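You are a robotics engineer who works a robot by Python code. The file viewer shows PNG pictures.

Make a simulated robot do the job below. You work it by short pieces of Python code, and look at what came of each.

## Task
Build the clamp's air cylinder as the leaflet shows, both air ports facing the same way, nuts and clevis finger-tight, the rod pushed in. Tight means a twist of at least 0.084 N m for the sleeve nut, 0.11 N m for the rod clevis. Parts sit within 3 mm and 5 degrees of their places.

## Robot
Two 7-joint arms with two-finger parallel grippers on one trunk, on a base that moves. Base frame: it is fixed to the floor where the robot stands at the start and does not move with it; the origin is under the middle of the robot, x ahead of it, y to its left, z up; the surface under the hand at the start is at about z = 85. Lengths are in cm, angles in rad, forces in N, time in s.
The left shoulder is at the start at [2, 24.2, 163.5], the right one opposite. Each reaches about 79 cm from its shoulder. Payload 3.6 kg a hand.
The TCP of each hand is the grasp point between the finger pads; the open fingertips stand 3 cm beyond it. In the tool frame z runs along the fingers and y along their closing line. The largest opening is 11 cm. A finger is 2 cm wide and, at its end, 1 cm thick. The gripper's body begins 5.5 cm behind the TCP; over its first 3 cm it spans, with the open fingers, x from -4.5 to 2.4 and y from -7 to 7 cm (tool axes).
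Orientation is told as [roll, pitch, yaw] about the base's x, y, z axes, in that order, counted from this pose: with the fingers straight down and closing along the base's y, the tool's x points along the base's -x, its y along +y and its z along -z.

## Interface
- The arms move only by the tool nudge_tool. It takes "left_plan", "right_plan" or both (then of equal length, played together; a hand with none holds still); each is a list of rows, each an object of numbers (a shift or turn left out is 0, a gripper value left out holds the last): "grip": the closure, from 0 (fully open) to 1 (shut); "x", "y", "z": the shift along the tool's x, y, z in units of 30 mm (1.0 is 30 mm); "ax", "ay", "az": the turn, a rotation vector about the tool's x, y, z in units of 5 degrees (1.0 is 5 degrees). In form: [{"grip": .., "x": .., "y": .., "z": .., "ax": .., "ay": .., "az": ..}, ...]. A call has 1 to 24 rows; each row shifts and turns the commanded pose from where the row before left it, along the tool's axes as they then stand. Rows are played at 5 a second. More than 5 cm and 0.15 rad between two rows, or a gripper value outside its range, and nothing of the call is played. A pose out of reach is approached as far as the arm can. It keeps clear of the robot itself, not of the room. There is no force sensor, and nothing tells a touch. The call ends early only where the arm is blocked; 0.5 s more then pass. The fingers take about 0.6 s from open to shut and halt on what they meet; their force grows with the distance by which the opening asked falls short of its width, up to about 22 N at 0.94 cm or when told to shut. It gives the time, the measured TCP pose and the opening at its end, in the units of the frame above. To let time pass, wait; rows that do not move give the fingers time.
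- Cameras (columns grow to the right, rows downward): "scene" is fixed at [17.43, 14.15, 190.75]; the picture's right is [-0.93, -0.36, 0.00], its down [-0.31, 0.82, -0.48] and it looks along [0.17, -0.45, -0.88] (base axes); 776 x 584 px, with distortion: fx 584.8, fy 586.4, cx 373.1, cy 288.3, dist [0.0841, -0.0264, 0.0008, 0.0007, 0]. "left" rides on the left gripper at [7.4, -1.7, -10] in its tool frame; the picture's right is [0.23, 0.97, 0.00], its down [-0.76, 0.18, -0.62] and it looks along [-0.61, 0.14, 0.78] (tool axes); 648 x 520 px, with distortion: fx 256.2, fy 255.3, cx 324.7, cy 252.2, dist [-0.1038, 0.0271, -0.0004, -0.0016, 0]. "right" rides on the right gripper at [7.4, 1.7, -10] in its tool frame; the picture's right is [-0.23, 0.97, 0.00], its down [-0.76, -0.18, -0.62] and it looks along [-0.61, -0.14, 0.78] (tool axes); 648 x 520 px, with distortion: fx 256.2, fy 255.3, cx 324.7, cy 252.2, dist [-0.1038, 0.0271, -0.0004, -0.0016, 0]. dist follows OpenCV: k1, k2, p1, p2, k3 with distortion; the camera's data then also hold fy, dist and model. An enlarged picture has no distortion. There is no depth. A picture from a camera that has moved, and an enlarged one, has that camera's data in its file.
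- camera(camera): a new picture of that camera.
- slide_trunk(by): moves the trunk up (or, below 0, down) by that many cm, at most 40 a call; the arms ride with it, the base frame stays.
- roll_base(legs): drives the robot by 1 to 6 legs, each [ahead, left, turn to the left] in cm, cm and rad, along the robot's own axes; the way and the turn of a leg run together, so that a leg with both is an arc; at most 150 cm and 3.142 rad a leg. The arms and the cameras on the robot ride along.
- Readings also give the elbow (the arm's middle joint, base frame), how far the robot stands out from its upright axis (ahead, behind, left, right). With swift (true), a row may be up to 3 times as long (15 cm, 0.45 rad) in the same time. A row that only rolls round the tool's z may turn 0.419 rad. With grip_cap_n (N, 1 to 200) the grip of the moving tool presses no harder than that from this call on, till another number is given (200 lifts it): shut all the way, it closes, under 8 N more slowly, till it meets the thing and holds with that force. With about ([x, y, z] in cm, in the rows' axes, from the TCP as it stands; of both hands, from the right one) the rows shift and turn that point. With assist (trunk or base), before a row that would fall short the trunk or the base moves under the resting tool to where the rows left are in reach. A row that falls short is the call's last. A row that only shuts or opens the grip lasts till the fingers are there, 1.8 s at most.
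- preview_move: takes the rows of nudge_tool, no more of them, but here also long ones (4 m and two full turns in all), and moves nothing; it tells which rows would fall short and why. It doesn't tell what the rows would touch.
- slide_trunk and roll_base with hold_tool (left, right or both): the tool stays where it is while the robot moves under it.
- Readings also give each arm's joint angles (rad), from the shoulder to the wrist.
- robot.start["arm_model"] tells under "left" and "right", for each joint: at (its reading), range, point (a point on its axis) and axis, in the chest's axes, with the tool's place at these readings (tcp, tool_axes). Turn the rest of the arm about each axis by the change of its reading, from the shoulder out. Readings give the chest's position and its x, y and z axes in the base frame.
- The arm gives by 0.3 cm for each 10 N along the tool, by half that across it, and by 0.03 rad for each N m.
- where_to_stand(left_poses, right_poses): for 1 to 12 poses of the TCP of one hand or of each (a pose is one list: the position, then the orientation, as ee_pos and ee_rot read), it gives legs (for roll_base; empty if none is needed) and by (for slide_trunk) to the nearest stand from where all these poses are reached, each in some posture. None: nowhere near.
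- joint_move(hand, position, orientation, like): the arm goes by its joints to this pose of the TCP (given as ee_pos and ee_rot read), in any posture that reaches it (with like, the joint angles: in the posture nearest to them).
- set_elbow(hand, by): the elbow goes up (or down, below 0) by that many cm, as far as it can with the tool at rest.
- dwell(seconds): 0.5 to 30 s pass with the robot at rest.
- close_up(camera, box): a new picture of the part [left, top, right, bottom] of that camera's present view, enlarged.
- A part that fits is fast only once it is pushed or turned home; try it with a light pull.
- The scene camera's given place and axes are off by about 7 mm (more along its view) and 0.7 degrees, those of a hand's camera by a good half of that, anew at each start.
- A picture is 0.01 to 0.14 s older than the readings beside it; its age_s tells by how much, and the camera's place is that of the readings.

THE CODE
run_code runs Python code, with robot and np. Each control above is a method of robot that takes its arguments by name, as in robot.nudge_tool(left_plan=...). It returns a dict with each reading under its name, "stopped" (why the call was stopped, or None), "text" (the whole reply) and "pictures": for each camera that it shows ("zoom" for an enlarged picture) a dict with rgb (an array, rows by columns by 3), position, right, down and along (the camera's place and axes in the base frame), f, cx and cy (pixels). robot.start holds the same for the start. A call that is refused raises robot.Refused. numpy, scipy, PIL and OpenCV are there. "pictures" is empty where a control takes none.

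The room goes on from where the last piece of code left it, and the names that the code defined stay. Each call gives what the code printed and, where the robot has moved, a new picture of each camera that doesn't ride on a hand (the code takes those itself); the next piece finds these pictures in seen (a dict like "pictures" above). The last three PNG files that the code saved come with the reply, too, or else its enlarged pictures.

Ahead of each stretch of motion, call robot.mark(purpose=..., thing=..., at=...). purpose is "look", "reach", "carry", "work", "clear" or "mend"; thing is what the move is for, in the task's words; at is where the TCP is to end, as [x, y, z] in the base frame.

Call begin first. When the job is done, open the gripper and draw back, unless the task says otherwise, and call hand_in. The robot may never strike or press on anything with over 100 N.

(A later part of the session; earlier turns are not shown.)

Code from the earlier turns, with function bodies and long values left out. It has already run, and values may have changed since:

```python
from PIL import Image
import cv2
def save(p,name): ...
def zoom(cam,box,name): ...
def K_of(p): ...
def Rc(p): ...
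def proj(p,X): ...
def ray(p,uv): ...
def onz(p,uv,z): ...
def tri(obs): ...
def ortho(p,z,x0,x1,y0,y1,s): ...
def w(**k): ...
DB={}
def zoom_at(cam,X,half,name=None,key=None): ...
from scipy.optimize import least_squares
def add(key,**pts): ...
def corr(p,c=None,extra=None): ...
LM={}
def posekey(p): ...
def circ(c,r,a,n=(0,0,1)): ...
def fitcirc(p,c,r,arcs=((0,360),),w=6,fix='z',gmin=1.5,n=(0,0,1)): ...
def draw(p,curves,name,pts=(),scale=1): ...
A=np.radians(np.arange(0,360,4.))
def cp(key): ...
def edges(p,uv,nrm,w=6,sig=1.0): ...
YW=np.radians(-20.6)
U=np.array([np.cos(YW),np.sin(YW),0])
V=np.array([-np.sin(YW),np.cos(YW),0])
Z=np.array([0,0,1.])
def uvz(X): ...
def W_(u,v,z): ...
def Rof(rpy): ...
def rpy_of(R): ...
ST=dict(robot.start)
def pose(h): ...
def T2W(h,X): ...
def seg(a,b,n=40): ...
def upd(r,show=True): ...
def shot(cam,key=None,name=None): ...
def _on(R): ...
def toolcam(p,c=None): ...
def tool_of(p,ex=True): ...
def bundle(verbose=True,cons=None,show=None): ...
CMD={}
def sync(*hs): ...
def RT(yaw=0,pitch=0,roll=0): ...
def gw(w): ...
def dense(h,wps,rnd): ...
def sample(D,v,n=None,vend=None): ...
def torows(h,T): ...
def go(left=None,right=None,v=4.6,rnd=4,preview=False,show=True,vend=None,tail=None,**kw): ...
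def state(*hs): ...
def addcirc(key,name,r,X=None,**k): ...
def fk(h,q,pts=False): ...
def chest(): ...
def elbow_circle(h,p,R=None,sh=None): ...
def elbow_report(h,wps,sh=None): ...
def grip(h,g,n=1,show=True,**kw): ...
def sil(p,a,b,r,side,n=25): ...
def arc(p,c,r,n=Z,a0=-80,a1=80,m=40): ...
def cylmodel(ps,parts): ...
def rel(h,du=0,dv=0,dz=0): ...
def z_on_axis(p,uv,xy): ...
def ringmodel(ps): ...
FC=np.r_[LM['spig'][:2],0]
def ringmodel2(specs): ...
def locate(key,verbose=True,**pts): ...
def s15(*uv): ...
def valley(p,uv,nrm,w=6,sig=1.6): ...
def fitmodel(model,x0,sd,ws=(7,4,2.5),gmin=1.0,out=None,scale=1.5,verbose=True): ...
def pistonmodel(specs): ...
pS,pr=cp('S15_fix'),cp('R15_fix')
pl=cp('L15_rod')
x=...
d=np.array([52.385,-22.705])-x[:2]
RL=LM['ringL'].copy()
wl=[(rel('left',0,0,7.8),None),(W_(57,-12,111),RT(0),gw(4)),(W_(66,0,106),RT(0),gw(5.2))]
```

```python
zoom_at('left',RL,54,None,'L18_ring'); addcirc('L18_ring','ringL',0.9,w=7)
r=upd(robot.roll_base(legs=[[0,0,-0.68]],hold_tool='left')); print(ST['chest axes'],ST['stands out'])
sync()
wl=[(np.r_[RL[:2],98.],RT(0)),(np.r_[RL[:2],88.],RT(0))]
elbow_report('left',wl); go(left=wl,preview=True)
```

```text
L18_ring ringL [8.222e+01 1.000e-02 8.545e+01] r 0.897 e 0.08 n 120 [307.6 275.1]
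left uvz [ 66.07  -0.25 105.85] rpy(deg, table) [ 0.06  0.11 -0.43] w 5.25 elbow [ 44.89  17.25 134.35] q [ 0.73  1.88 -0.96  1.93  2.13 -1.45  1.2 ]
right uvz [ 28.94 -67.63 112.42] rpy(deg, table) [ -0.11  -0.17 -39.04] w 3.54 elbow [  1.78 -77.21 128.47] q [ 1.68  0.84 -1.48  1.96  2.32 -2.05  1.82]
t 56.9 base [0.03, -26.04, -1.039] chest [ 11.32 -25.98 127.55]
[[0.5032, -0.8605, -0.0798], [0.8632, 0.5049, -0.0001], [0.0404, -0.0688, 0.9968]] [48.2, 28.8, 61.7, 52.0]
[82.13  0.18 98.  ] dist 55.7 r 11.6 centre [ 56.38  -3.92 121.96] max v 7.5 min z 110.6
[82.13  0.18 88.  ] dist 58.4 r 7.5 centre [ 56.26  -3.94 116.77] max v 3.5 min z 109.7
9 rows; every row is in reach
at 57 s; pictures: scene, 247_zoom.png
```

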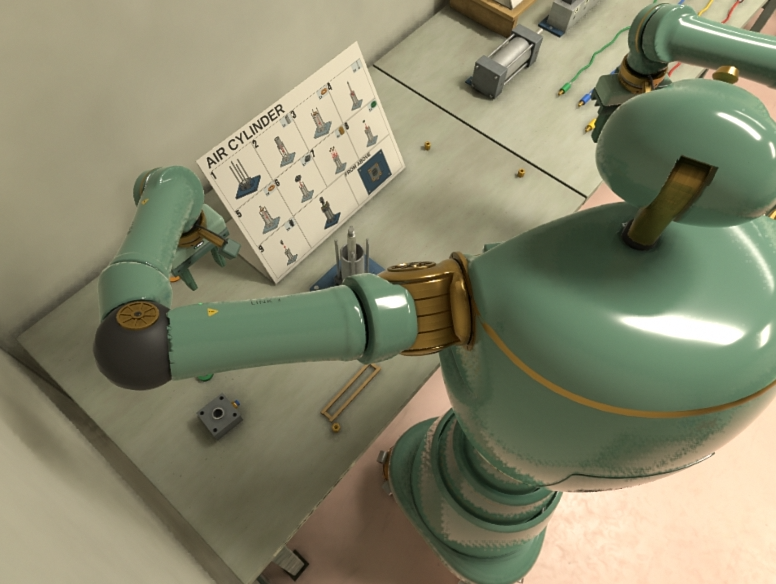

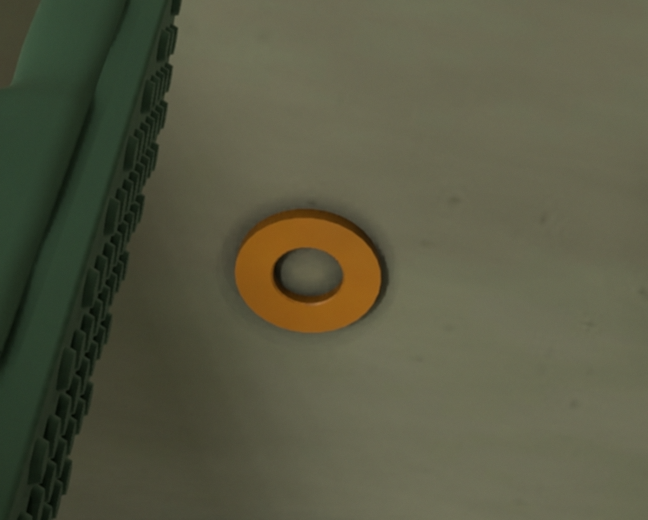

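```python
go(left=[(np.r_[RL[:2],99.],RT(-35))],v=4.0)
shot('left','L19','a.png'); zoom('left',[0,180,240,420],'b.png');
```

```text
left uvz [82.02  0.14 98.94] rpy [  0.1   0.  -34.6] err [-0.12 -0.04 -0.06] [ 0.03 -0.05  0.37] w 5.25 elbow [ 53.99   7.52 120.71] q [ 0.9   1.24 -0.78  0.99  1.92 -1.82  0.31]
t 58.8 chest [ 11.34 -25.98 127.55]
b.png (520, 648, 3) {'position': array([ 71.39, -23.64, 108.97]), 'right': array([0.6723, 0.7403, 0.0012]), 'down': array([ 0.5788, -0.5267,  0.6225]), 'along': array([ 0.4614, -0.4179, -0.7826]), 'f': 503.0, 'cx': 739.7, 'cy': 156.4, 'age_s': 0.046}
at 59 s; pictures: scene, a.png, b.png
```

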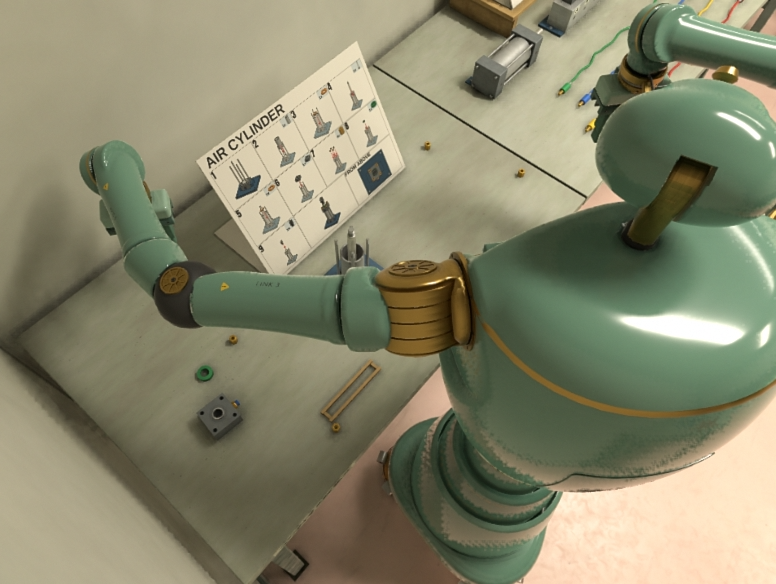

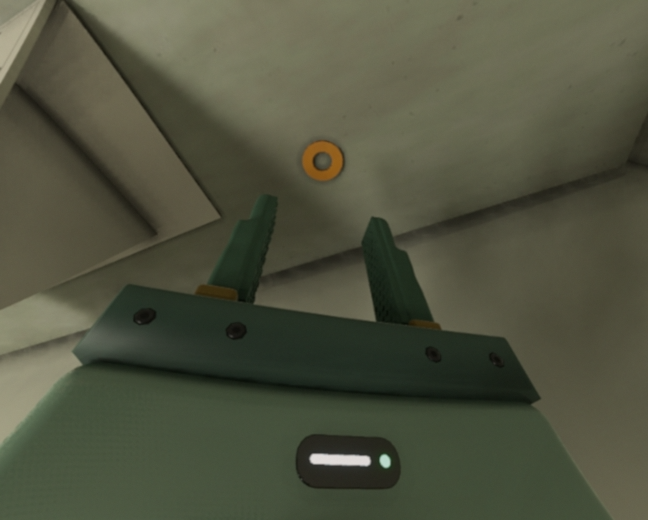

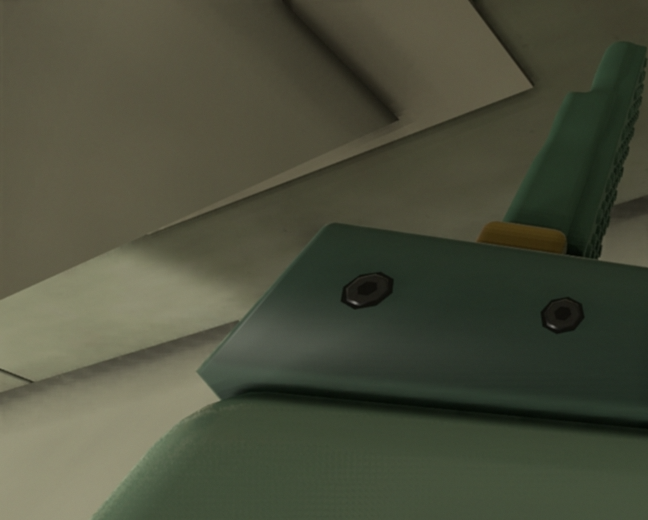

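```python
shot('right','R19','a.png'); zoom('scene',[430,0,630,150],'b.png')
Image.fromarray(ortho(dict(cp('L19')),85.05,30,110,-100,10,8)).save('c.png')
```

```text
b.png (584, 776, 3) {'position': array([ 17.43,  14.15, 190.75]), 'right': array([-0.9346, -0.3556,  0.    ]), 'down': array([-0.3113,  0.8182, -0.4833]), 'along': array([ 0.1719, -0.4517, -0.8754]), 'f': 2312.3, 'cx': -220.7, 'cy': 1118.0, 'age_s': 0.045}
at 59 s; pictures: a.png, b.png, c.png
```

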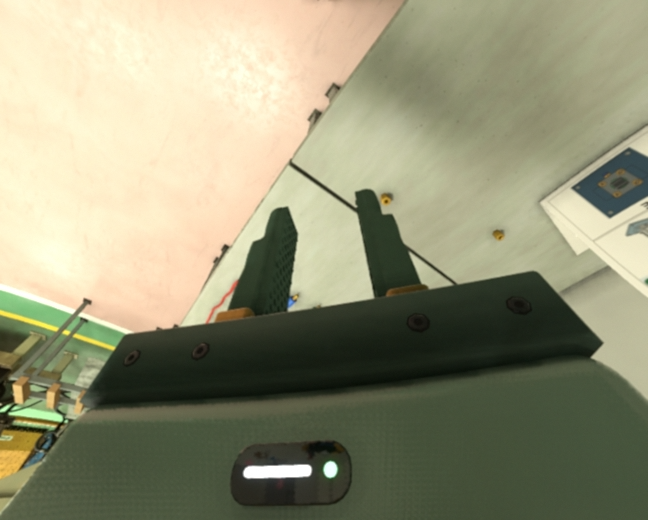

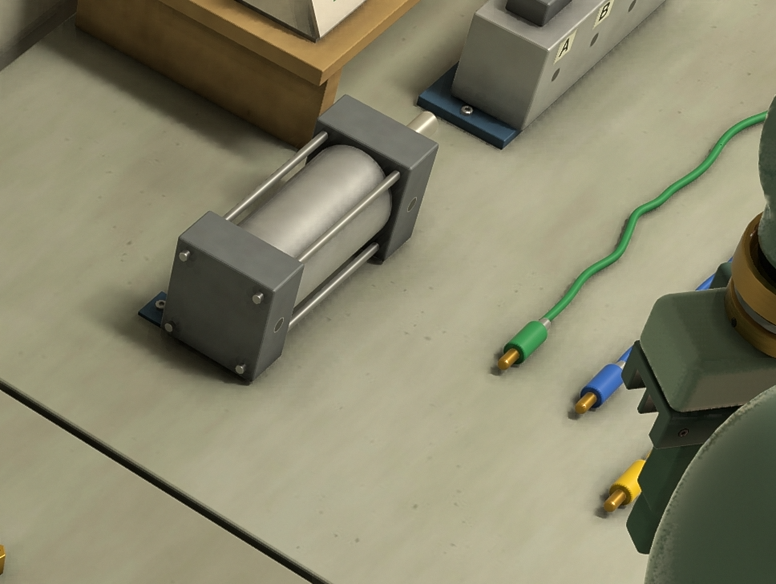

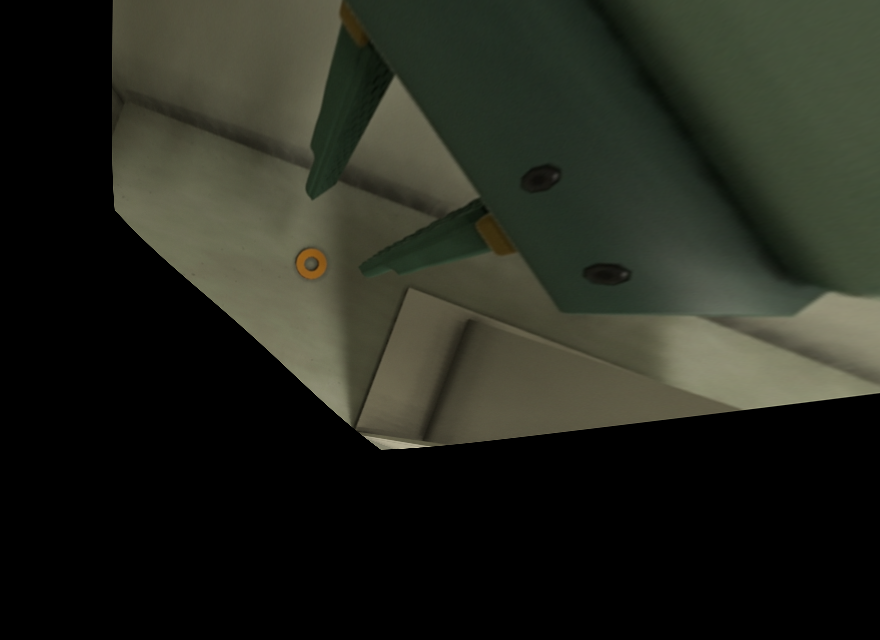

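```python
zoom('scene',[300,350,410,440],'a.png'); zoom('scene',[230,420,450,584],'b.png'); zoom('right',[0,250,200,500],'c.png');
```

```text
a.png (584, 776, 3) {'position': array([ 17.43,  14.15, 190.75]), 'right': array([-0.9346, -0.3556,  0.    ]), 'down': array([-0.3113,  0.8182, -0.4833]), 'along': array([ 0.1719, -0.4517, -0.8754]), 'f': 3836.2, 'cx': 506.5, 'cy': -402.8, 'age_s': 0.045}
b.png (584, 776, 3) {'position': array([ 17.43,  14.15, 190.75]), 'right': array([-0.9346, -0.3556,  0.    ]), 'down': array([-0.3113,  0.8182, -0.4833]), 'along': array([ 0.1719, -0.4517, -0.8754]), 'f': 2078.6, 'cx': 504.4, 'cy': -453.3, 'age_s': 0.045}
c.png (520, 648, 3) {'position': array([  1.19, -66.02, 122.51]), 'right': array([ 0.9549,  0.2969, -0.0013]), 'down': array([ 0.2322, -0.7441,  0.6265]), 'along': array([ 0.185 , -0.5985, -0.7795]), 'f': 479.5, 'cx': 705.2, 'cy': 4.1, 'age_s': 0.024}
at 59 s; pictures: a.png, b.png, c.png
```

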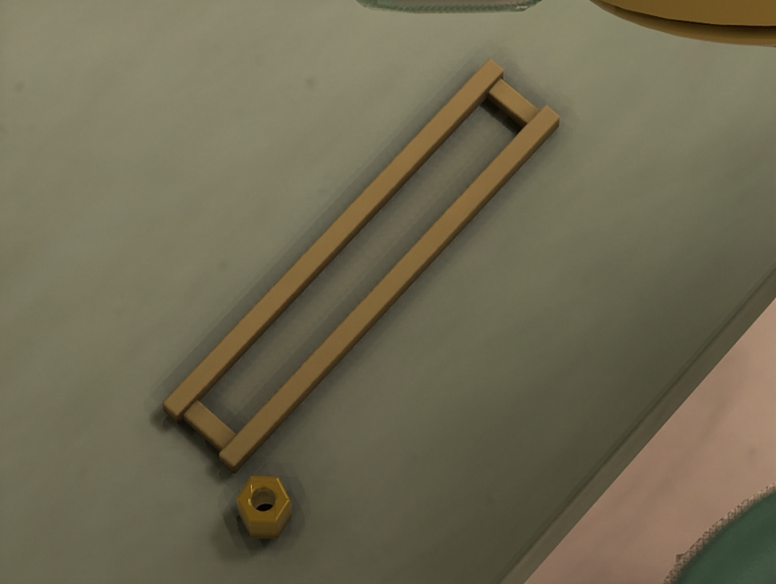

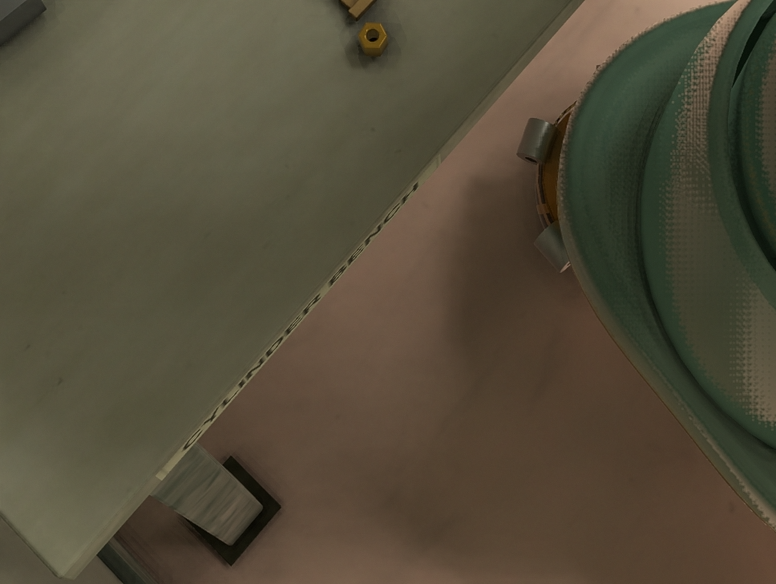

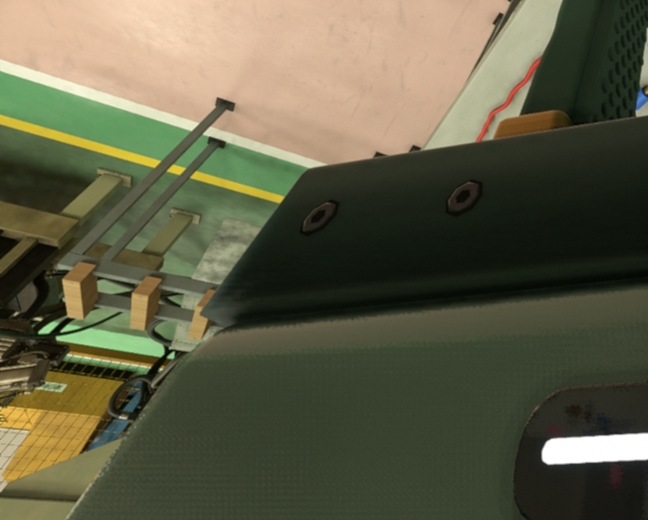

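```python
zoom_at('left',RL,54,None,'L19_ring'); addcirc('L19_ring','ringL',0.9,w=7)
go(left=[(np.r_[RL[:2],97.]+W_(0.1,0,0),RT(-19))],v=3.0)
shot('left','L20','a.png'); zoom('left',[0,170,200,330],'b.png')
zoom_at('left',RL,54,None,'L20_ring'); addcirc('L20_ring','ringL',0.9,w=7)
print(proj(cp('L20'),[W_(90,-33,85),W_(90,-48,85),W_(85,-55,85)]))
```

```text
L19_ring ringL [82.23  0.17 85.45] r 0.893 e 0.18 n 120 [314.2 293.2]
left uvz [8.238e+01 9.000e-02 9.679e+01] rpy [  0.    0.2 -18.8] err [ 0.14 -0.09 -0.21] [0.15 0.18 0.18] w 5.25 elbow [ 54.75   6.64 119.81] q [ 0.89  1.2  -0.8   0.94  1.89 -1.76  0.54]
t 60.4 chest [ 11.34 -25.98 127.55]
b.png (520, 648, 3) {'position': array([ 70.44, -25.48, 106.95]), 'right': array([0.442 , 0.897 , 0.0014]), 'down': array([ 0.7021, -0.3469,  0.6218]), 'along': array([ 0.5583, -0.2739, -0.7832]), 'f': 720.7, 'cx': 1006.5, 'cy': 265.9, 'age_s': 0.048}
L20_ring ringL [82.29  0.16 85.45] r 0.894 e 0.21 n 120 [311.2 300.9]
[[  57.48394766  260.81547633]
 [ -56.01437903  269.80128703]
 [-230.74605733  240.60784975]]
at 60 s; pictures: scene, a.png, b.png
```

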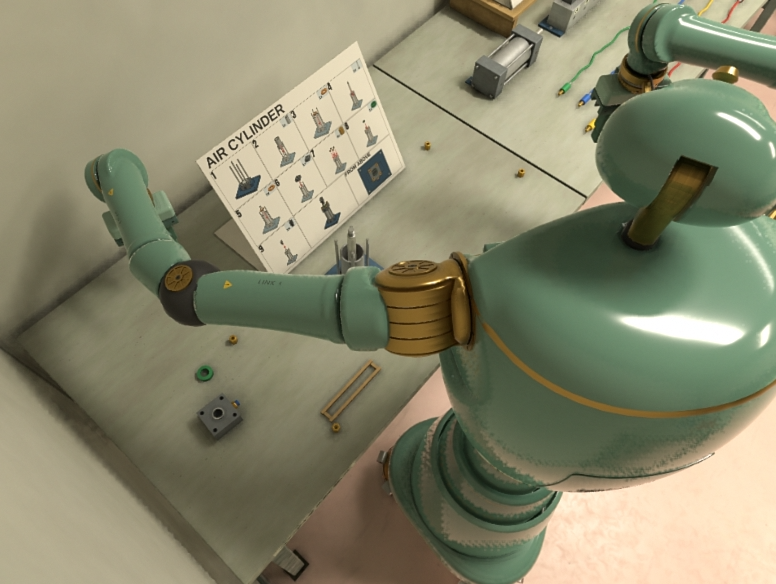

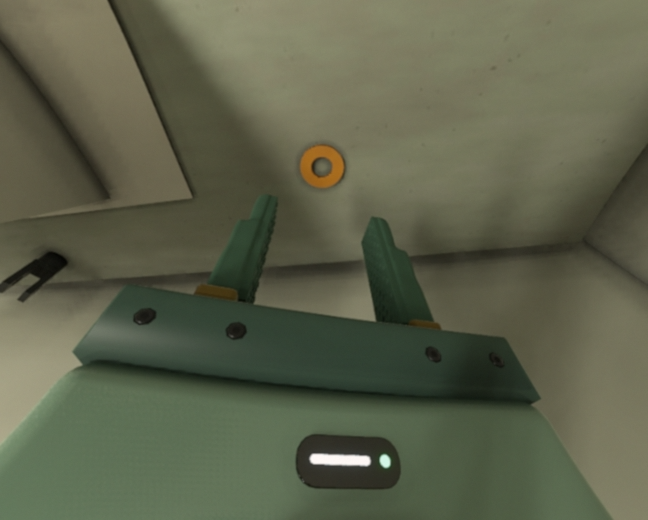

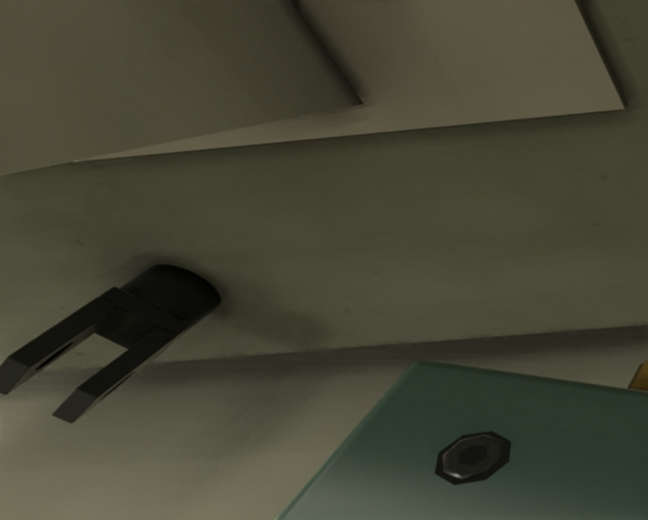

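```python
bundle(show=['spig','tFL','ringL','fing','nut1','boss'])
p=zoom_at('left',W_(90,-33,87),54,None,'L20_clevis')
Image.fromarray(cv2.resize(np.clip(255*(p['rgb']/255.)**0.5,0,255).astype(np.uint8),None,fx=1.5,fy=1.5,interpolation=cv2.INTER_CUBIC)).save('a.png')
p=zoom_at('left',W_(92,0,85),160,None,'L20_wall')
Image.fromarray(np.clip(255*(p['rgb']/255.)**0.6,0,255).astype(np.uint8)).save('b.png')
zoom('scene',[0,180,260,375],'c.png')
q=cp('L20'); q19=cp('L19')
for n,uv in dict(plate=(192,198),propfoot=(110,200),clevis=(50,261),backL=(583,241),back=(300,262),back2=(100,280)).items(): print(n,uvz(onz(q,uv,85.05)))
for n,uv in dict(plate=(221,218),propfoot=(158,234),front=(66,2)).items(): print(n,uvz(onz(q19,uv,85.2)))
```

```text
R0_fix bNR(-0.3,-2.1) rms 0.62
finger res [[2.3, -0.0], [0.7, -1.9], [-0.7, -0.1], [-1.4, -0.8], [-1.3, 1.1], [-1.4, -0.2], [0.8, -1.1], [1.0, 2.1], [0.5, -0.4], [0.6, 0.1], [-1.0, 1.4], [-1.2, -0.1], [2.0, 0.0]]
scene [-0.002  -0.0111  0.0047 -0.1813  0.3354 -1.2786] sd [0.001 0.001 0.001 0.132 0.138 0.122]
left [ 0.0005 -0.0035 -0.0004  0.087  -0.3105 -0.0996] sd [0.001 0.001 0.001 0.019 0.052 0.089]
right [-0.0024  0.0008 -0.0031  0.0101  0.0302  0.5551] sd [0.001 0.001 0.001 0.019 0.052 0.088]
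extra rms [0.0006 0.0006 0.0006 0.0632 0.0528 0.0452]
boss [51.49 13.95 88.9 ] [0.06 0.04 0.12]
fing [0.97 0.09 2.95] [0.01 0.02 0.08]
nut1 [61.58  2.09 86.67] [0.05 0.04 0.11]
ringL [82.23  0.15 85.43] [0.07 0.04 0.12]
spig [ 52.41 -22.72  89.71] [0.04 0.03 0.11]
tFL [ 54.43 -20.65 102.48] [0.04 0.02 0.1 ]
c.png (584, 776, 3) {'position': array([ 17.43,  14.15, 190.75]), 'right': array([-0.9346, -0.3556,  0.    ]), 'down': array([-0.3113,  0.8182, -0.4833]), 'along': array([ 0.1719, -0.4517, -0.8754]), 'f': 1763.8, 'cx': 1105.4, 'cy': 324.0, 'age_s': 0.047}
plate [ 83.94 -12.43  85.05]
propfoot [ 83.11 -20.92  85.05]
clevis [ 89.82 -33.91  85.05]
backL [93.11 29.39 85.05]
back [92.89 -3.42 85.05]
back2 [ 93.45 -29.48  85.05]
plate [ 83.88 -12.32  85.2 ]
propfoot [ 82.8  -20.57  85.2 ]
front [ 65.04 -12.13  85.2 ]
at 60 s; pictures: a.png, b.png, c.png
```

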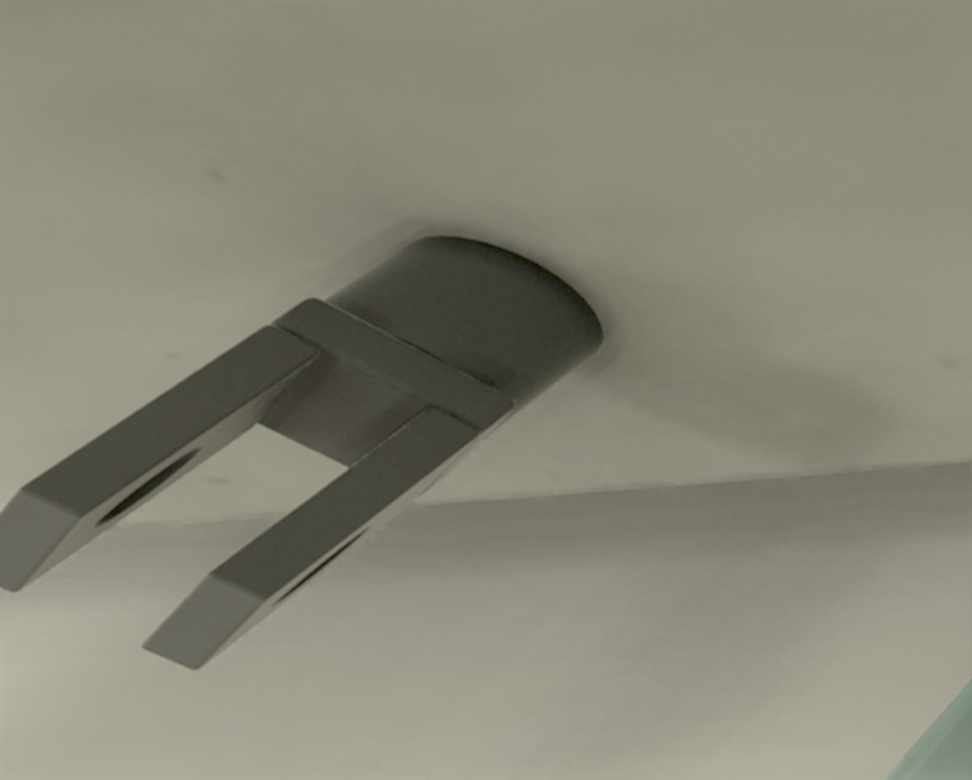

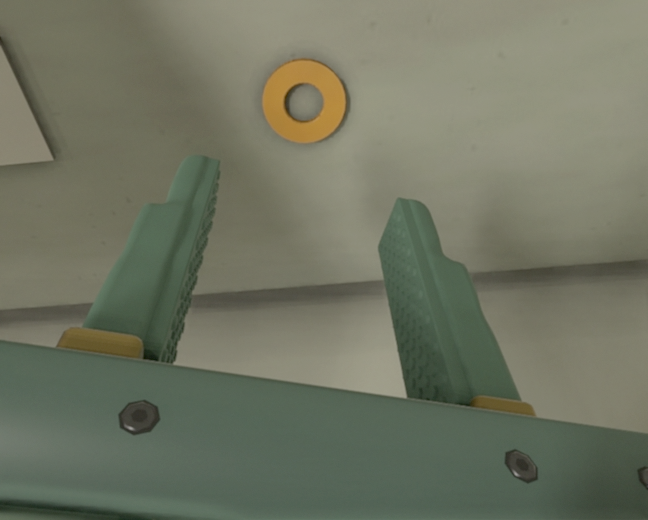

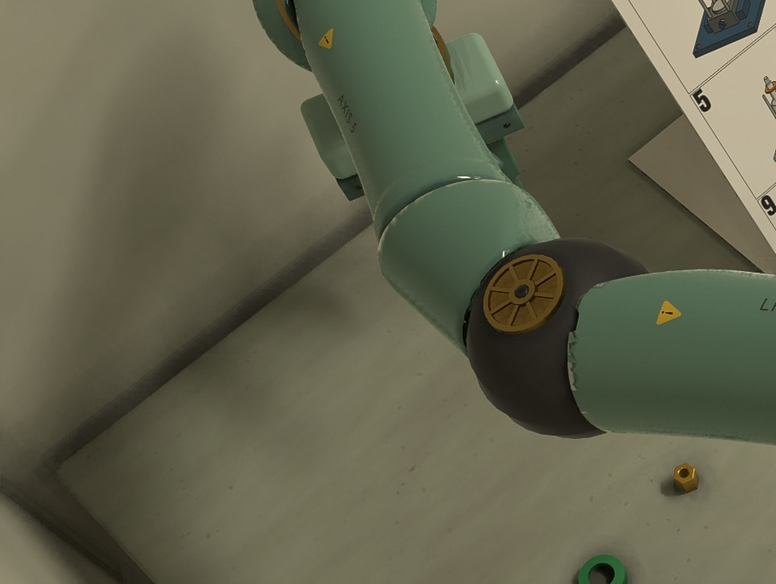

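```python
RL=LM['ringL'].copy()
t=tool_of(DB['L20_ring'])[0]; print(uvz(t),uvz(RL))
d=np.r_[RL[:2],88.03]-t
robot.mark(purpose='reach',thing='second bumper ring',at=np.round(np.r_[RL[:2],88.0],1).tolist())
go(left=[(CMD['left'][0]+d,None,gw(4.8))],v=2.2,vend=4)
zoom_at('left',RL,80,None,'L21_ring'); p=cp('L21_ring')
x=fitmodel(ringmodel([p]),[*uvz(RL),1.861,0.9,0.33],[1,1,1,.003,.003,.003],ws=(12,5,2.5),out=['a.png'],scale=1); t,R=tool_of(DB['L21_ring']); print('ring in tool',R.T@(W_(*x[:3])-t),uvz(t))
```

```text
[82.39  0.18 96.89] [82.23  0.15 85.43]
left uvz [82.16  0.09 88.11] rpy [  0.3  -0.1 -19.2] err [ 0.08 -0.05 -0.03] [ 0.23 -0.26 -0.16] w 4.84 elbow [ 54.68   3.04 115.78] q [ 0.81  1.05 -0.8   0.7   1.75 -1.53  0.34]
t 62.5 chest [ 11.34 -25.99 127.55]
fit ['22/40:0.1', '19/40:0.3', '38/40:-0.1', '40/40:0.1']
ring in tool [-0.42649805  0.07108556  3.17791438] [82.18  0.11 88.06]
at 63 s; pictures: scene, a.png
```

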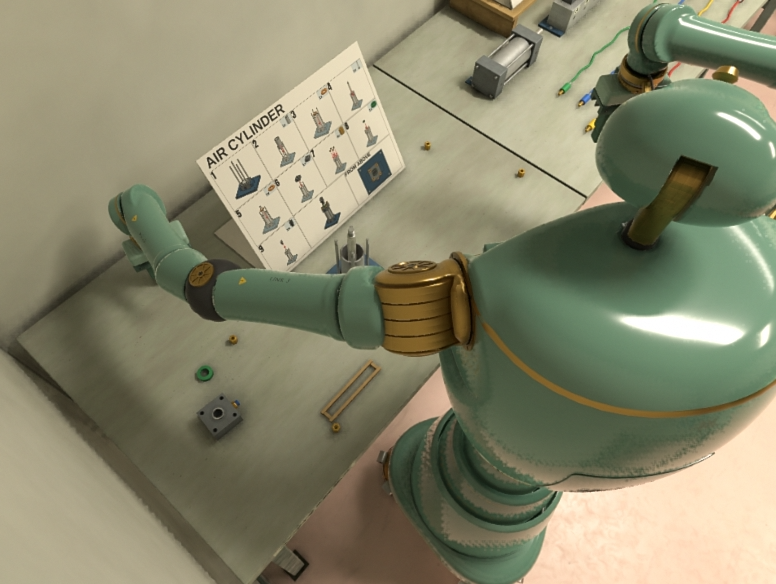

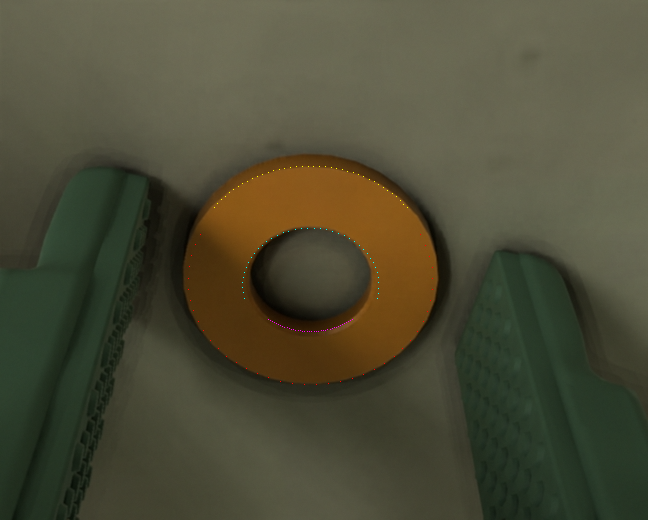

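```python
c=onz(p,(311,279),85.43)
x=fitmodel(ringmodel([p]),[*uvz(c),1.861,0.9,0.33],[1,1,1,.001,.001,.001],ws=(4,3,2.5),out=['a.png'],scale=1); e=R.T@(W_(*x[:3])-t); print('ring in tool',e,np.round(x,3))
print('ring R was', (lambda t,R:R.T@(W_(52.229,-22.756,103.641)-t))(*tool_of(DB['R11_ring'])))
```

```text
fit ['40/40:-0.0', '38/40:0.7', '38/40:0.0', '40/40:0.2']
ring in tool [-0.00998486 -0.02332234  2.65215046] [82.201  0.101 85.406  1.861  0.9    0.33 ]
ring R was [ 4.22151163e-02 -9.59377264e-04  2.64749941e+00]
at 63 s; pictures: a.png
```

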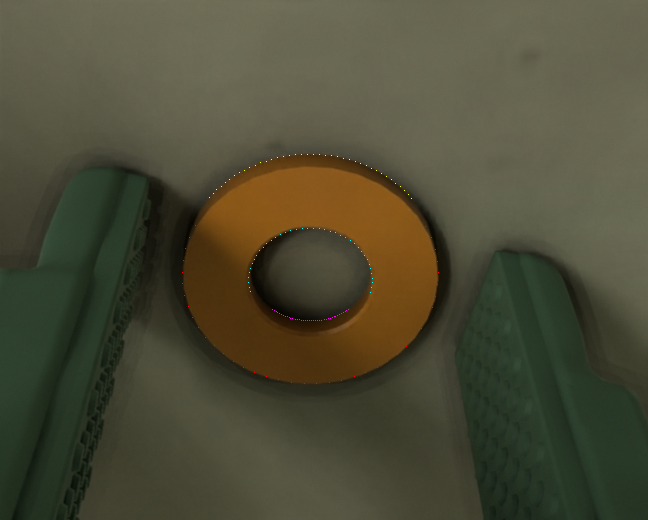

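```python
grip('left',1.0)
q=cp('L20')
for uv in ((600,251),(625,270),(647,288)):
    v=ray(q,uv); o=q['position']; t=(34.2-o@V)/(v@V); print('corner',uvz(o+t*v))
S=cp('S1')
for n,uv in dict(TL=(196.5,160.5),TR=(357.5,41.5)).items():
    print(n,[uvz(onz(S,uv,z)) for z in (111,112,113)])
print('TL',uvz(tri([(S,(196.5,160.5)),(cp('L0'),(31,407))])[0]),'TR',uvz(tri([(S,(357.5,41.5)),(cp('R0'),(115,335))])[0]),tri([(S,(357.5,41.5)),(cp('R0'),(115,335))])[1])
print('BL',uvz(onz(S,(276,284),85.1)),'BR',uvz(onz(S,(406.5,168),85.1)))
print('prop edge',[uvz((lambda v,o:o+v*(-20.7-o@V)/(v@V))(ray(cp('L19'),uv),cp('L19')['position'])) for uv in ((158,234),(80,270),(1,307))])
p=cp('L20_clevis')
pts=dict(a0=(25,489),a1=(82,516),a2=(17,591),b0=(212,573),b1=(264,599),b2=(197,670),b3=(142,647),p0=(316,297),p1=(515,402),e0=(270,324),e1=(478,433),ei0=(320,351),ei1=(430,405))
def clev(x):
    c=W_(x[0],x[1],85.05); a=np.radians(x[2]); e1=np.cos(a)*U+np.sin(a)*V; e2=np.cross(Z,e1); w,d,t,H,h1,h2=x[3:9]
    P=lambda i,j,z:c+i*e1+j*e2+z*Z
    return dict(a0=P(-w,d,H),a1=P(-w+t,d,H),a2=P(-w+t,-d,H),b0=P(w-t,d,H),b1=P(w,d,H),b2=P(w,-d,H),b3=P(w-t,-d,H),p0=P(-w,d,h1),p1=P(w,d,h1),e0=P(-w,d,h2),e1=P(w,d,h2),ei0=P(-w+t,d,h2),ei1=P(w-t,d,h2)),c
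base=[(415,243),(445,236),(500,246),(560,277),(595,312),(602,340)]
def f(x):
    M,c=clev(x); r=[proj(p,M[k])[0]-s15(*uv) for k,uv in pts.items()]
    r.append([ (np.linalg.norm(onz(p,s15(*uv),85.05)-c)-x[9])*30 for uv in base]); r.append([(x[9]-x[4])*5]); return np.concatenate(r)
s=least_squares(f,[89.8,-33.9,20,1.1,1.1,.5,5,2,2.5,1.1]); print(np.round(s.x,2),np.round(s.fun,1)); XCL=s.x
```

```text
left uvz [82.15  0.42 88.12] rpy [  0.3   0.1 -19.1] err [ 0.07  0.28 -0.02] [ 0.3  -0.18 -0.11] w 3.5 elbow [ 54.66   3.08 116.06] q [ 0.82  1.04 -0.8   0.69  1.75 -1.53  0.33]
t 64.2 chest [ 11.32 -26.   127.55]
corner [95.99 34.2  83.9 ]
corner [96.11 34.2  87.33]
corner [96.4 34.2 89.9]
TL [array([ 80.04, -12.62, 111.  ]), array([ 79.18, -12.21, 112.  ]), array([ 78.33, -11.81, 113.  ])]
TR [array([ 79.74, -54.72, 111.  ]), array([ 78.89, -53.79, 112.  ]), array([ 78.03, -52.86, 113.  ])]
TL [ 79.51 -12.33 111.62] TR [ 78.71 -53.52 112.2 ] [0.06263586795634732, 0.06263586795633791]
BL [ 64.77 -12.34  85.1 ] BR [ 64.41 -54.42  85.1 ]
prop edge [array([ 82.84, -20.7 ,  85.07]), array([ 79.95, -20.7 ,  94.26]), array([ 78.52, -20.7 ,  99.25])]
[ 89.62 -32.74  29.36   1.16   1.18   0.54   5.38   1.86   2.45   1.16] [-0.3  0.4  0.4 -0.2  0.1  0.9 -0.9  0.2  0.3 -1.  -1.1 -0.9  0.4 -0.6
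 -1.4 -0.4  1.1 -0.2  0.1  1.1  0.2 -1.   0.2  0.1  1.   1.8 -0.2 -0.1
  0.1 -0.1 -0.   0.2 -0.1]
at 64 s; pictures: scene
```

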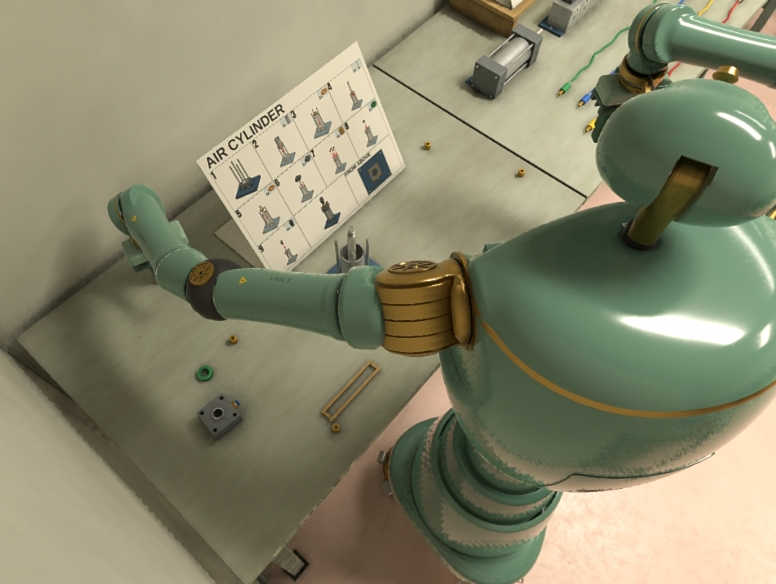

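```python
p=zoom('scene',[370,340,620,584],'a.png'); DB['S_col']=dict(p,cam='scene')
p=zoom('scene',[80,160,280,340],'b.png'); DB['S_arm']=dict(p,cam='scene'); QARM=(list(ST['left_joint angles']),chest(),pose('left'))
zoom_at('left',RL,80,'c.png','L22_ring')
im=cv2.resize(DB['S1']['rgb'][380:584,340:620],None,fx=3,fy=3,interpolation=cv2.INTER_CUBIC); Image.fromarray(im).save('d.png')
```

```text
a.png (584, 776, 3) {'position': array([ 17.43,  14.15, 190.75]), 'right': array([-0.9346, -0.3556,  0.    ]), 'down': array([-0.3113,  0.8182, -0.4833]), 'along': array([ 0.1719, -0.4517, -0.8754]), 'f': 1431.9, 'cx': 94.1, 'cy': -124.2, 'age_s': 0.034}
b.png (584, 776, 3) {'position': array([ 17.43,  14.15, 190.75]), 'right': array([-0.9346, -0.3556,  0.    ]), 'down': array([-0.3113,  0.8182, -0.4833]), 'along': array([ 0.1719, -0.4517, -0.8754]), 'f': 1909.4, 'cx': 1009.1, 'cy': 415.6, 'age_s': 0.034}
at 64 s; pictures: b.png, c.png, d.png
```

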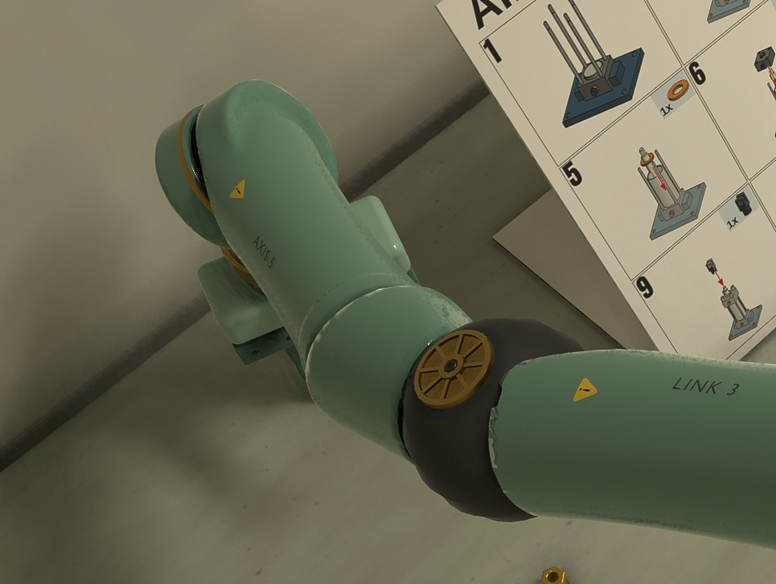

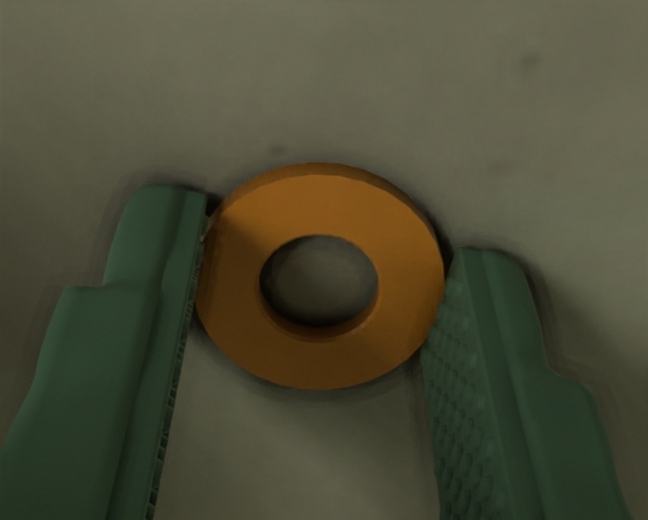

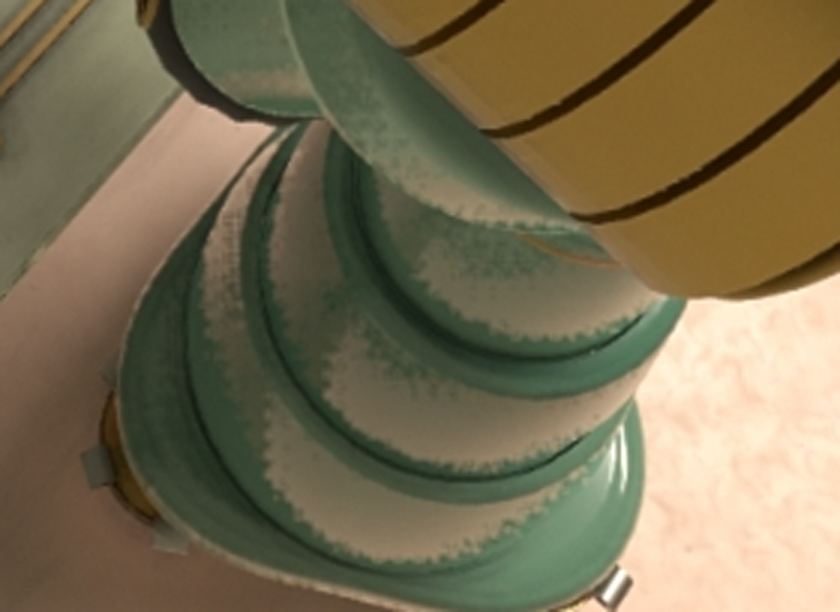

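```python
S=cp('S1')
rims=[[(195,260),(187,350),(210,440),(280,520),(360,565),(440,573)],[(275,190),(262,270),(290,365),(350,435),(420,472),(490,480),(560,455)],[(355,190),(375,265),(430,320),(490,348),(560,355),(620,335)]]
for rm in rims:
    uvs=[((a+.5)/3-.5+340,(b+.5)/3-.5+380) for a,b in rm]
    f=lambda x:[np.linalg.norm(onz(S,uv,x[1])[:2]-[1.22,-21.97])-x[0] for uv in uvs]
    s=least_squares(f,[15,50]); print(np.round(s.x,1),np.round(s.fun,2))
def armpts(h,q,ch=None):
    c,C=ch or chest(); p,R,P=fk(h,q,True); return c+P@C.T,c+C@p,C@R
def ball(p,c,r):
    d=c-p['position']; L=np.linalg.norm(d); return circ(c-d/L*r*r/L,r*np.sqrt(1-r*r/L/L),A,d)
P,tp,tR=armpts('left',QARM[0],QARM[1]); p=cp('S_arm')
draw(p,[ball(p,P[5],6),ball(p,P[3],6.5),np.r_[sil(p,P[3],P[5],4.5,1,80),sil(p,P[3],P[5],4.5,-1,80)],np.r_[sil(p,P[1],P[3],4.5,1,80),sil(p,P[1],P[3],4.5,-1,80)]],'b.png',pts=[P[3],P[4],P[5],P[6],tp],scale=1.5)
```

```text
[18.7 31.1] [ 0.11  0.11  0.36 -0.15 -0.15 -0.29]
[14.1 54.9] [ 0.19  0.14  0.03 -0.04 -0.05 -0.05 -0.23]
[ 9.9 77.2] [ 0.41  0.41 -0.12 -0.38 -0.3  -0.02]
at 64 s; pictures: b.png
```

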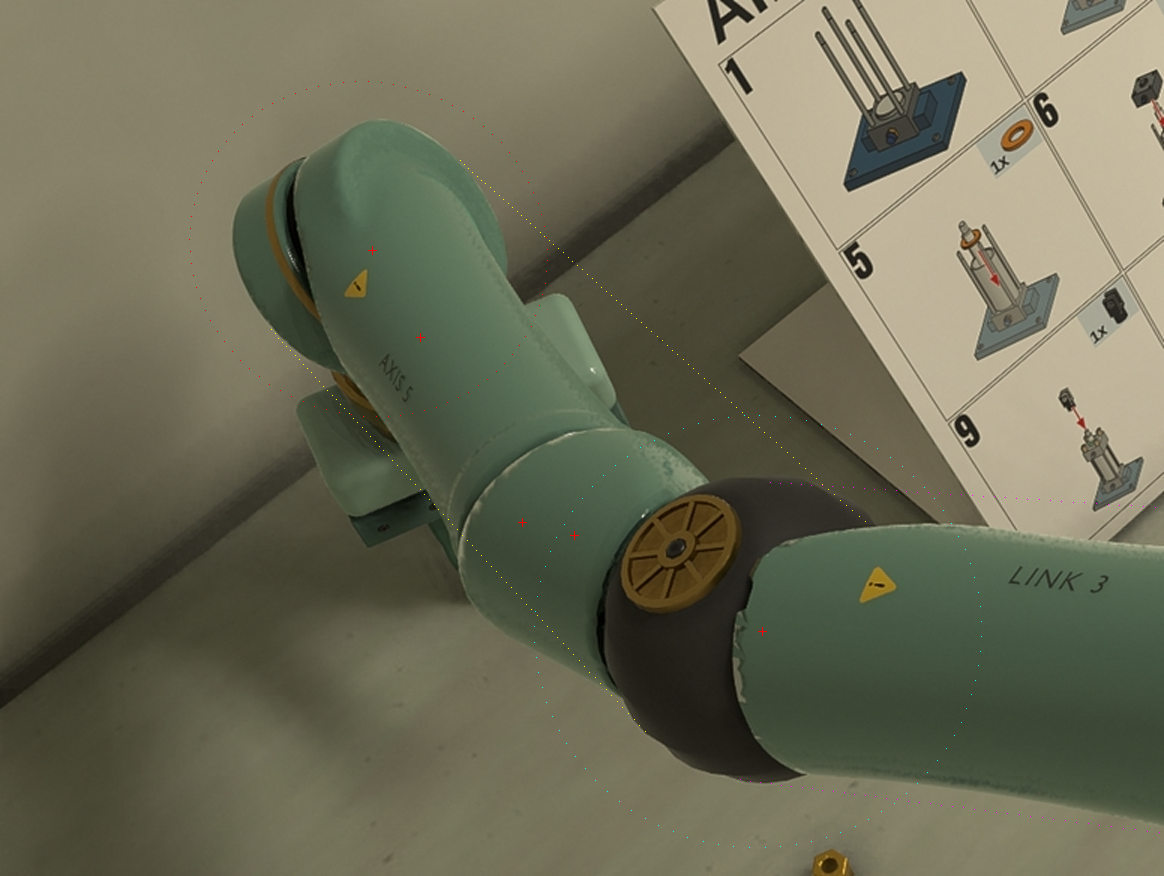

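View /workdir/runs/start0/a.png

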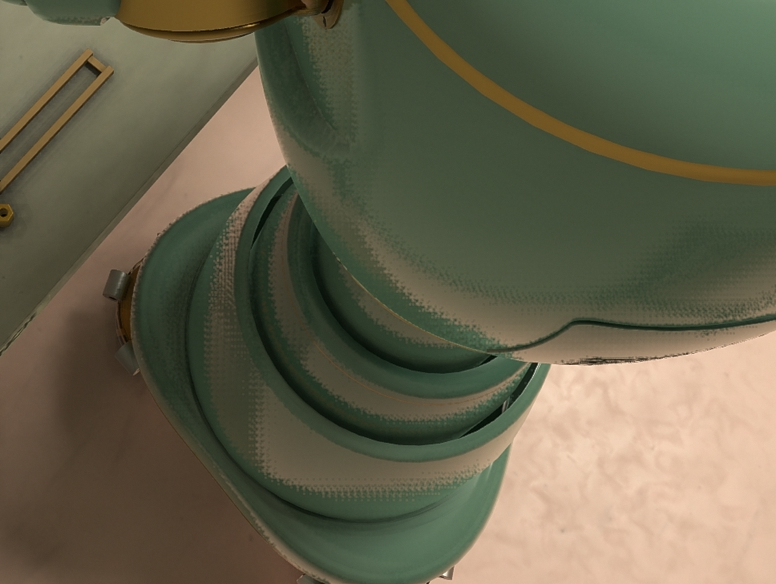

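```python
robot.mark(purpose='carry',thing='second bumper ring',at=np.round(FC+[0,0,101.5],1).tolist())
wl=[(rel('left',0,0,4),None),(W_(74,0,102),RT(-10)),(W_(62,-7,111),RT(0))]
elbow_report('left',wl)
go(left=wl,v=4.0,rnd=3)
p=zoom_at('left',T2W('left',[0,0,2.7])[0],80,'a.png','L23_ring')
def arcleg(target_uv,theta_deg):
    x,y,h=ST['robot x, y, heading']; T=W_(*target_uv,0)[:2]; dh=YW+np.radians(theta_deg)-h
    d=T-[x,y]; a=-(h+dh/2); d=np.array([[np.cos(a),-np.sin(a)],[np.sin(a),np.cos(a)]])@d
    k=np.sinc(dh/2/np.pi); return [float(d[0]/k),float(d[1]/k),float(dh)]
print(arcleg((9,-30),0))
```

```text
[82.08  0.14 92.14] dist 57.0 r 9.8 centre [ 56.29  -3.96 118.92] max v 5.7 min z 109.5
[ 74.   0. 102.] dist 47.1 r 18.8 centre [ 52.55  -3.94 124.  ] max v 14.6 min z 105.4
[ 62.  -7. 111.] dist 34.0 r 24.8 centre [ 47.17  -7.63 128.87] max v 17.2 min z 104.1
left uvz [ 62.04  -6.85 110.86] rpy [ 0.1 -0.3 -0.1] err [ 0.04  0.15 -0.14] [ 0.01 -0.31 -0.14] w 3.5 elbow [ 45.93  16.68 134.2 ] q [ 0.71  1.84 -0.71  2.14  2.23 -1.68  1.58]
t 66.7 chest [ 11.2  -26.05 127.97]
[1.7319064045867658, -5.481626309433234, 0.679462174089168]
at 67 s; pictures: scene, a.png
```

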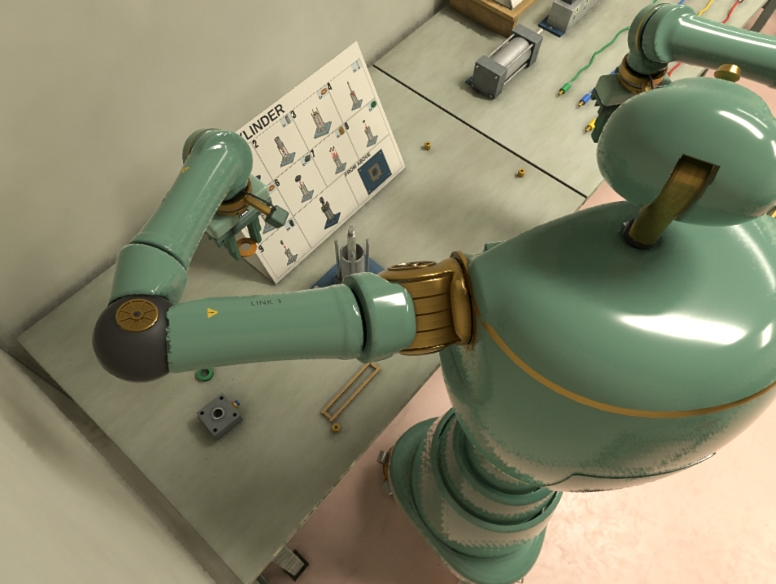

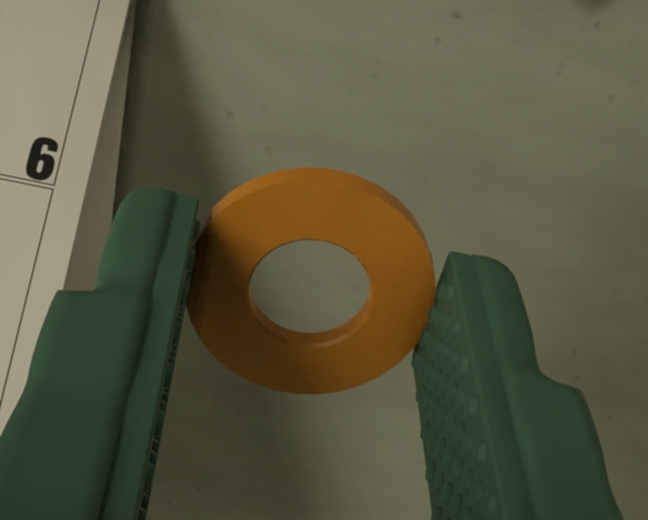

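```python
r=upd(robot.roll_base(legs=[arcleg((9,-30),0)],hold_tool='left')); print(ST['chest axes'],ST['stands out'])
sync()
RT_Z=105.6
wl=[(FC+[0,0,111]+3*V+1*U,RT(0)),(FC+[0,0,109.6],RT(0))]
elbow_report('left',wl)
go(left=wl,right=[(W_(52,-46,113),RT(0))],v=3.5,rnd=2)
zoom_at('left',FC+[0,0,104.5],100,'a.png','L24_ring'); zoom_at('scene',FC+[0,0,102],65,'b.png','S24_fix'); zoom_at('right',FC+[0,0,99],90,'c.png','R24_fix');
```

```text
left uvz [ 61.95  -7.19 110.82] rpy(deg, table) [ 0.11 -0.34 -0.2 ] w 3.5 elbow [ 40.6    8.28 118.45] q [ 1.26  0.54 -0.84  1.48  2.31 -2.72  1.89]
right uvz [ 51.44 -51.12 112.37] rpy(deg, table) [-0.11 -0.23 -0.43] w 3.54 elbow [ 36.08 -75.56 128.33] q [ 1.68  0.84 -1.48  1.97  2.33 -2.06  1.82]
t 72.6 base [-2.2, -31.01, -0.371] chest [ 11.76 -29.77 127.5 ]
[[0.9302, -0.3582, -0.0802], [0.3594, 0.9332, -0.0003], [0.0749, -0.0285, 0.9968]] [58.5, 31.7, 46.4, 52.0]
[ 53.39 -19.72 111.  ] dist 42.0 r 21.6 centre [ 35.27 -13.23 128.79] max v 7.1 min z 107.2
[ 52.39 -22.72 109.6 ] dist 42.2 r 21.5 centre [ 34.72 -14.85 128.03] max v 4.8 min z 106.5
left uvz [ 52.57 -22.64 109.6 ] rpy [-0.1 -0.2 -0. ] err [0.17 0.08 0.  ] [-0.17 -0.12 -0.03] w 3.5 elbow [ 43.18   3.53 121.14] q [ 1.41  0.4  -1.23  1.79  2.27 -2.35  2.21]
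right uvz [ 51.86 -45.89 113.06] rpy [-0.1 -0.1  0.1] err [-0.14  0.11  0.06] [-0.15 -0.07  0.15] w 3.54 elbow [ 39.42 -71.75 129.32] q [ 1.72  0.69 -1.51  1.91  2.34 -2.04  1.9 ]
t 74.6 chest [ 11.79 -29.81 127.54]
at 75 s; pictures: scene, a.png, b.png, c.png
```

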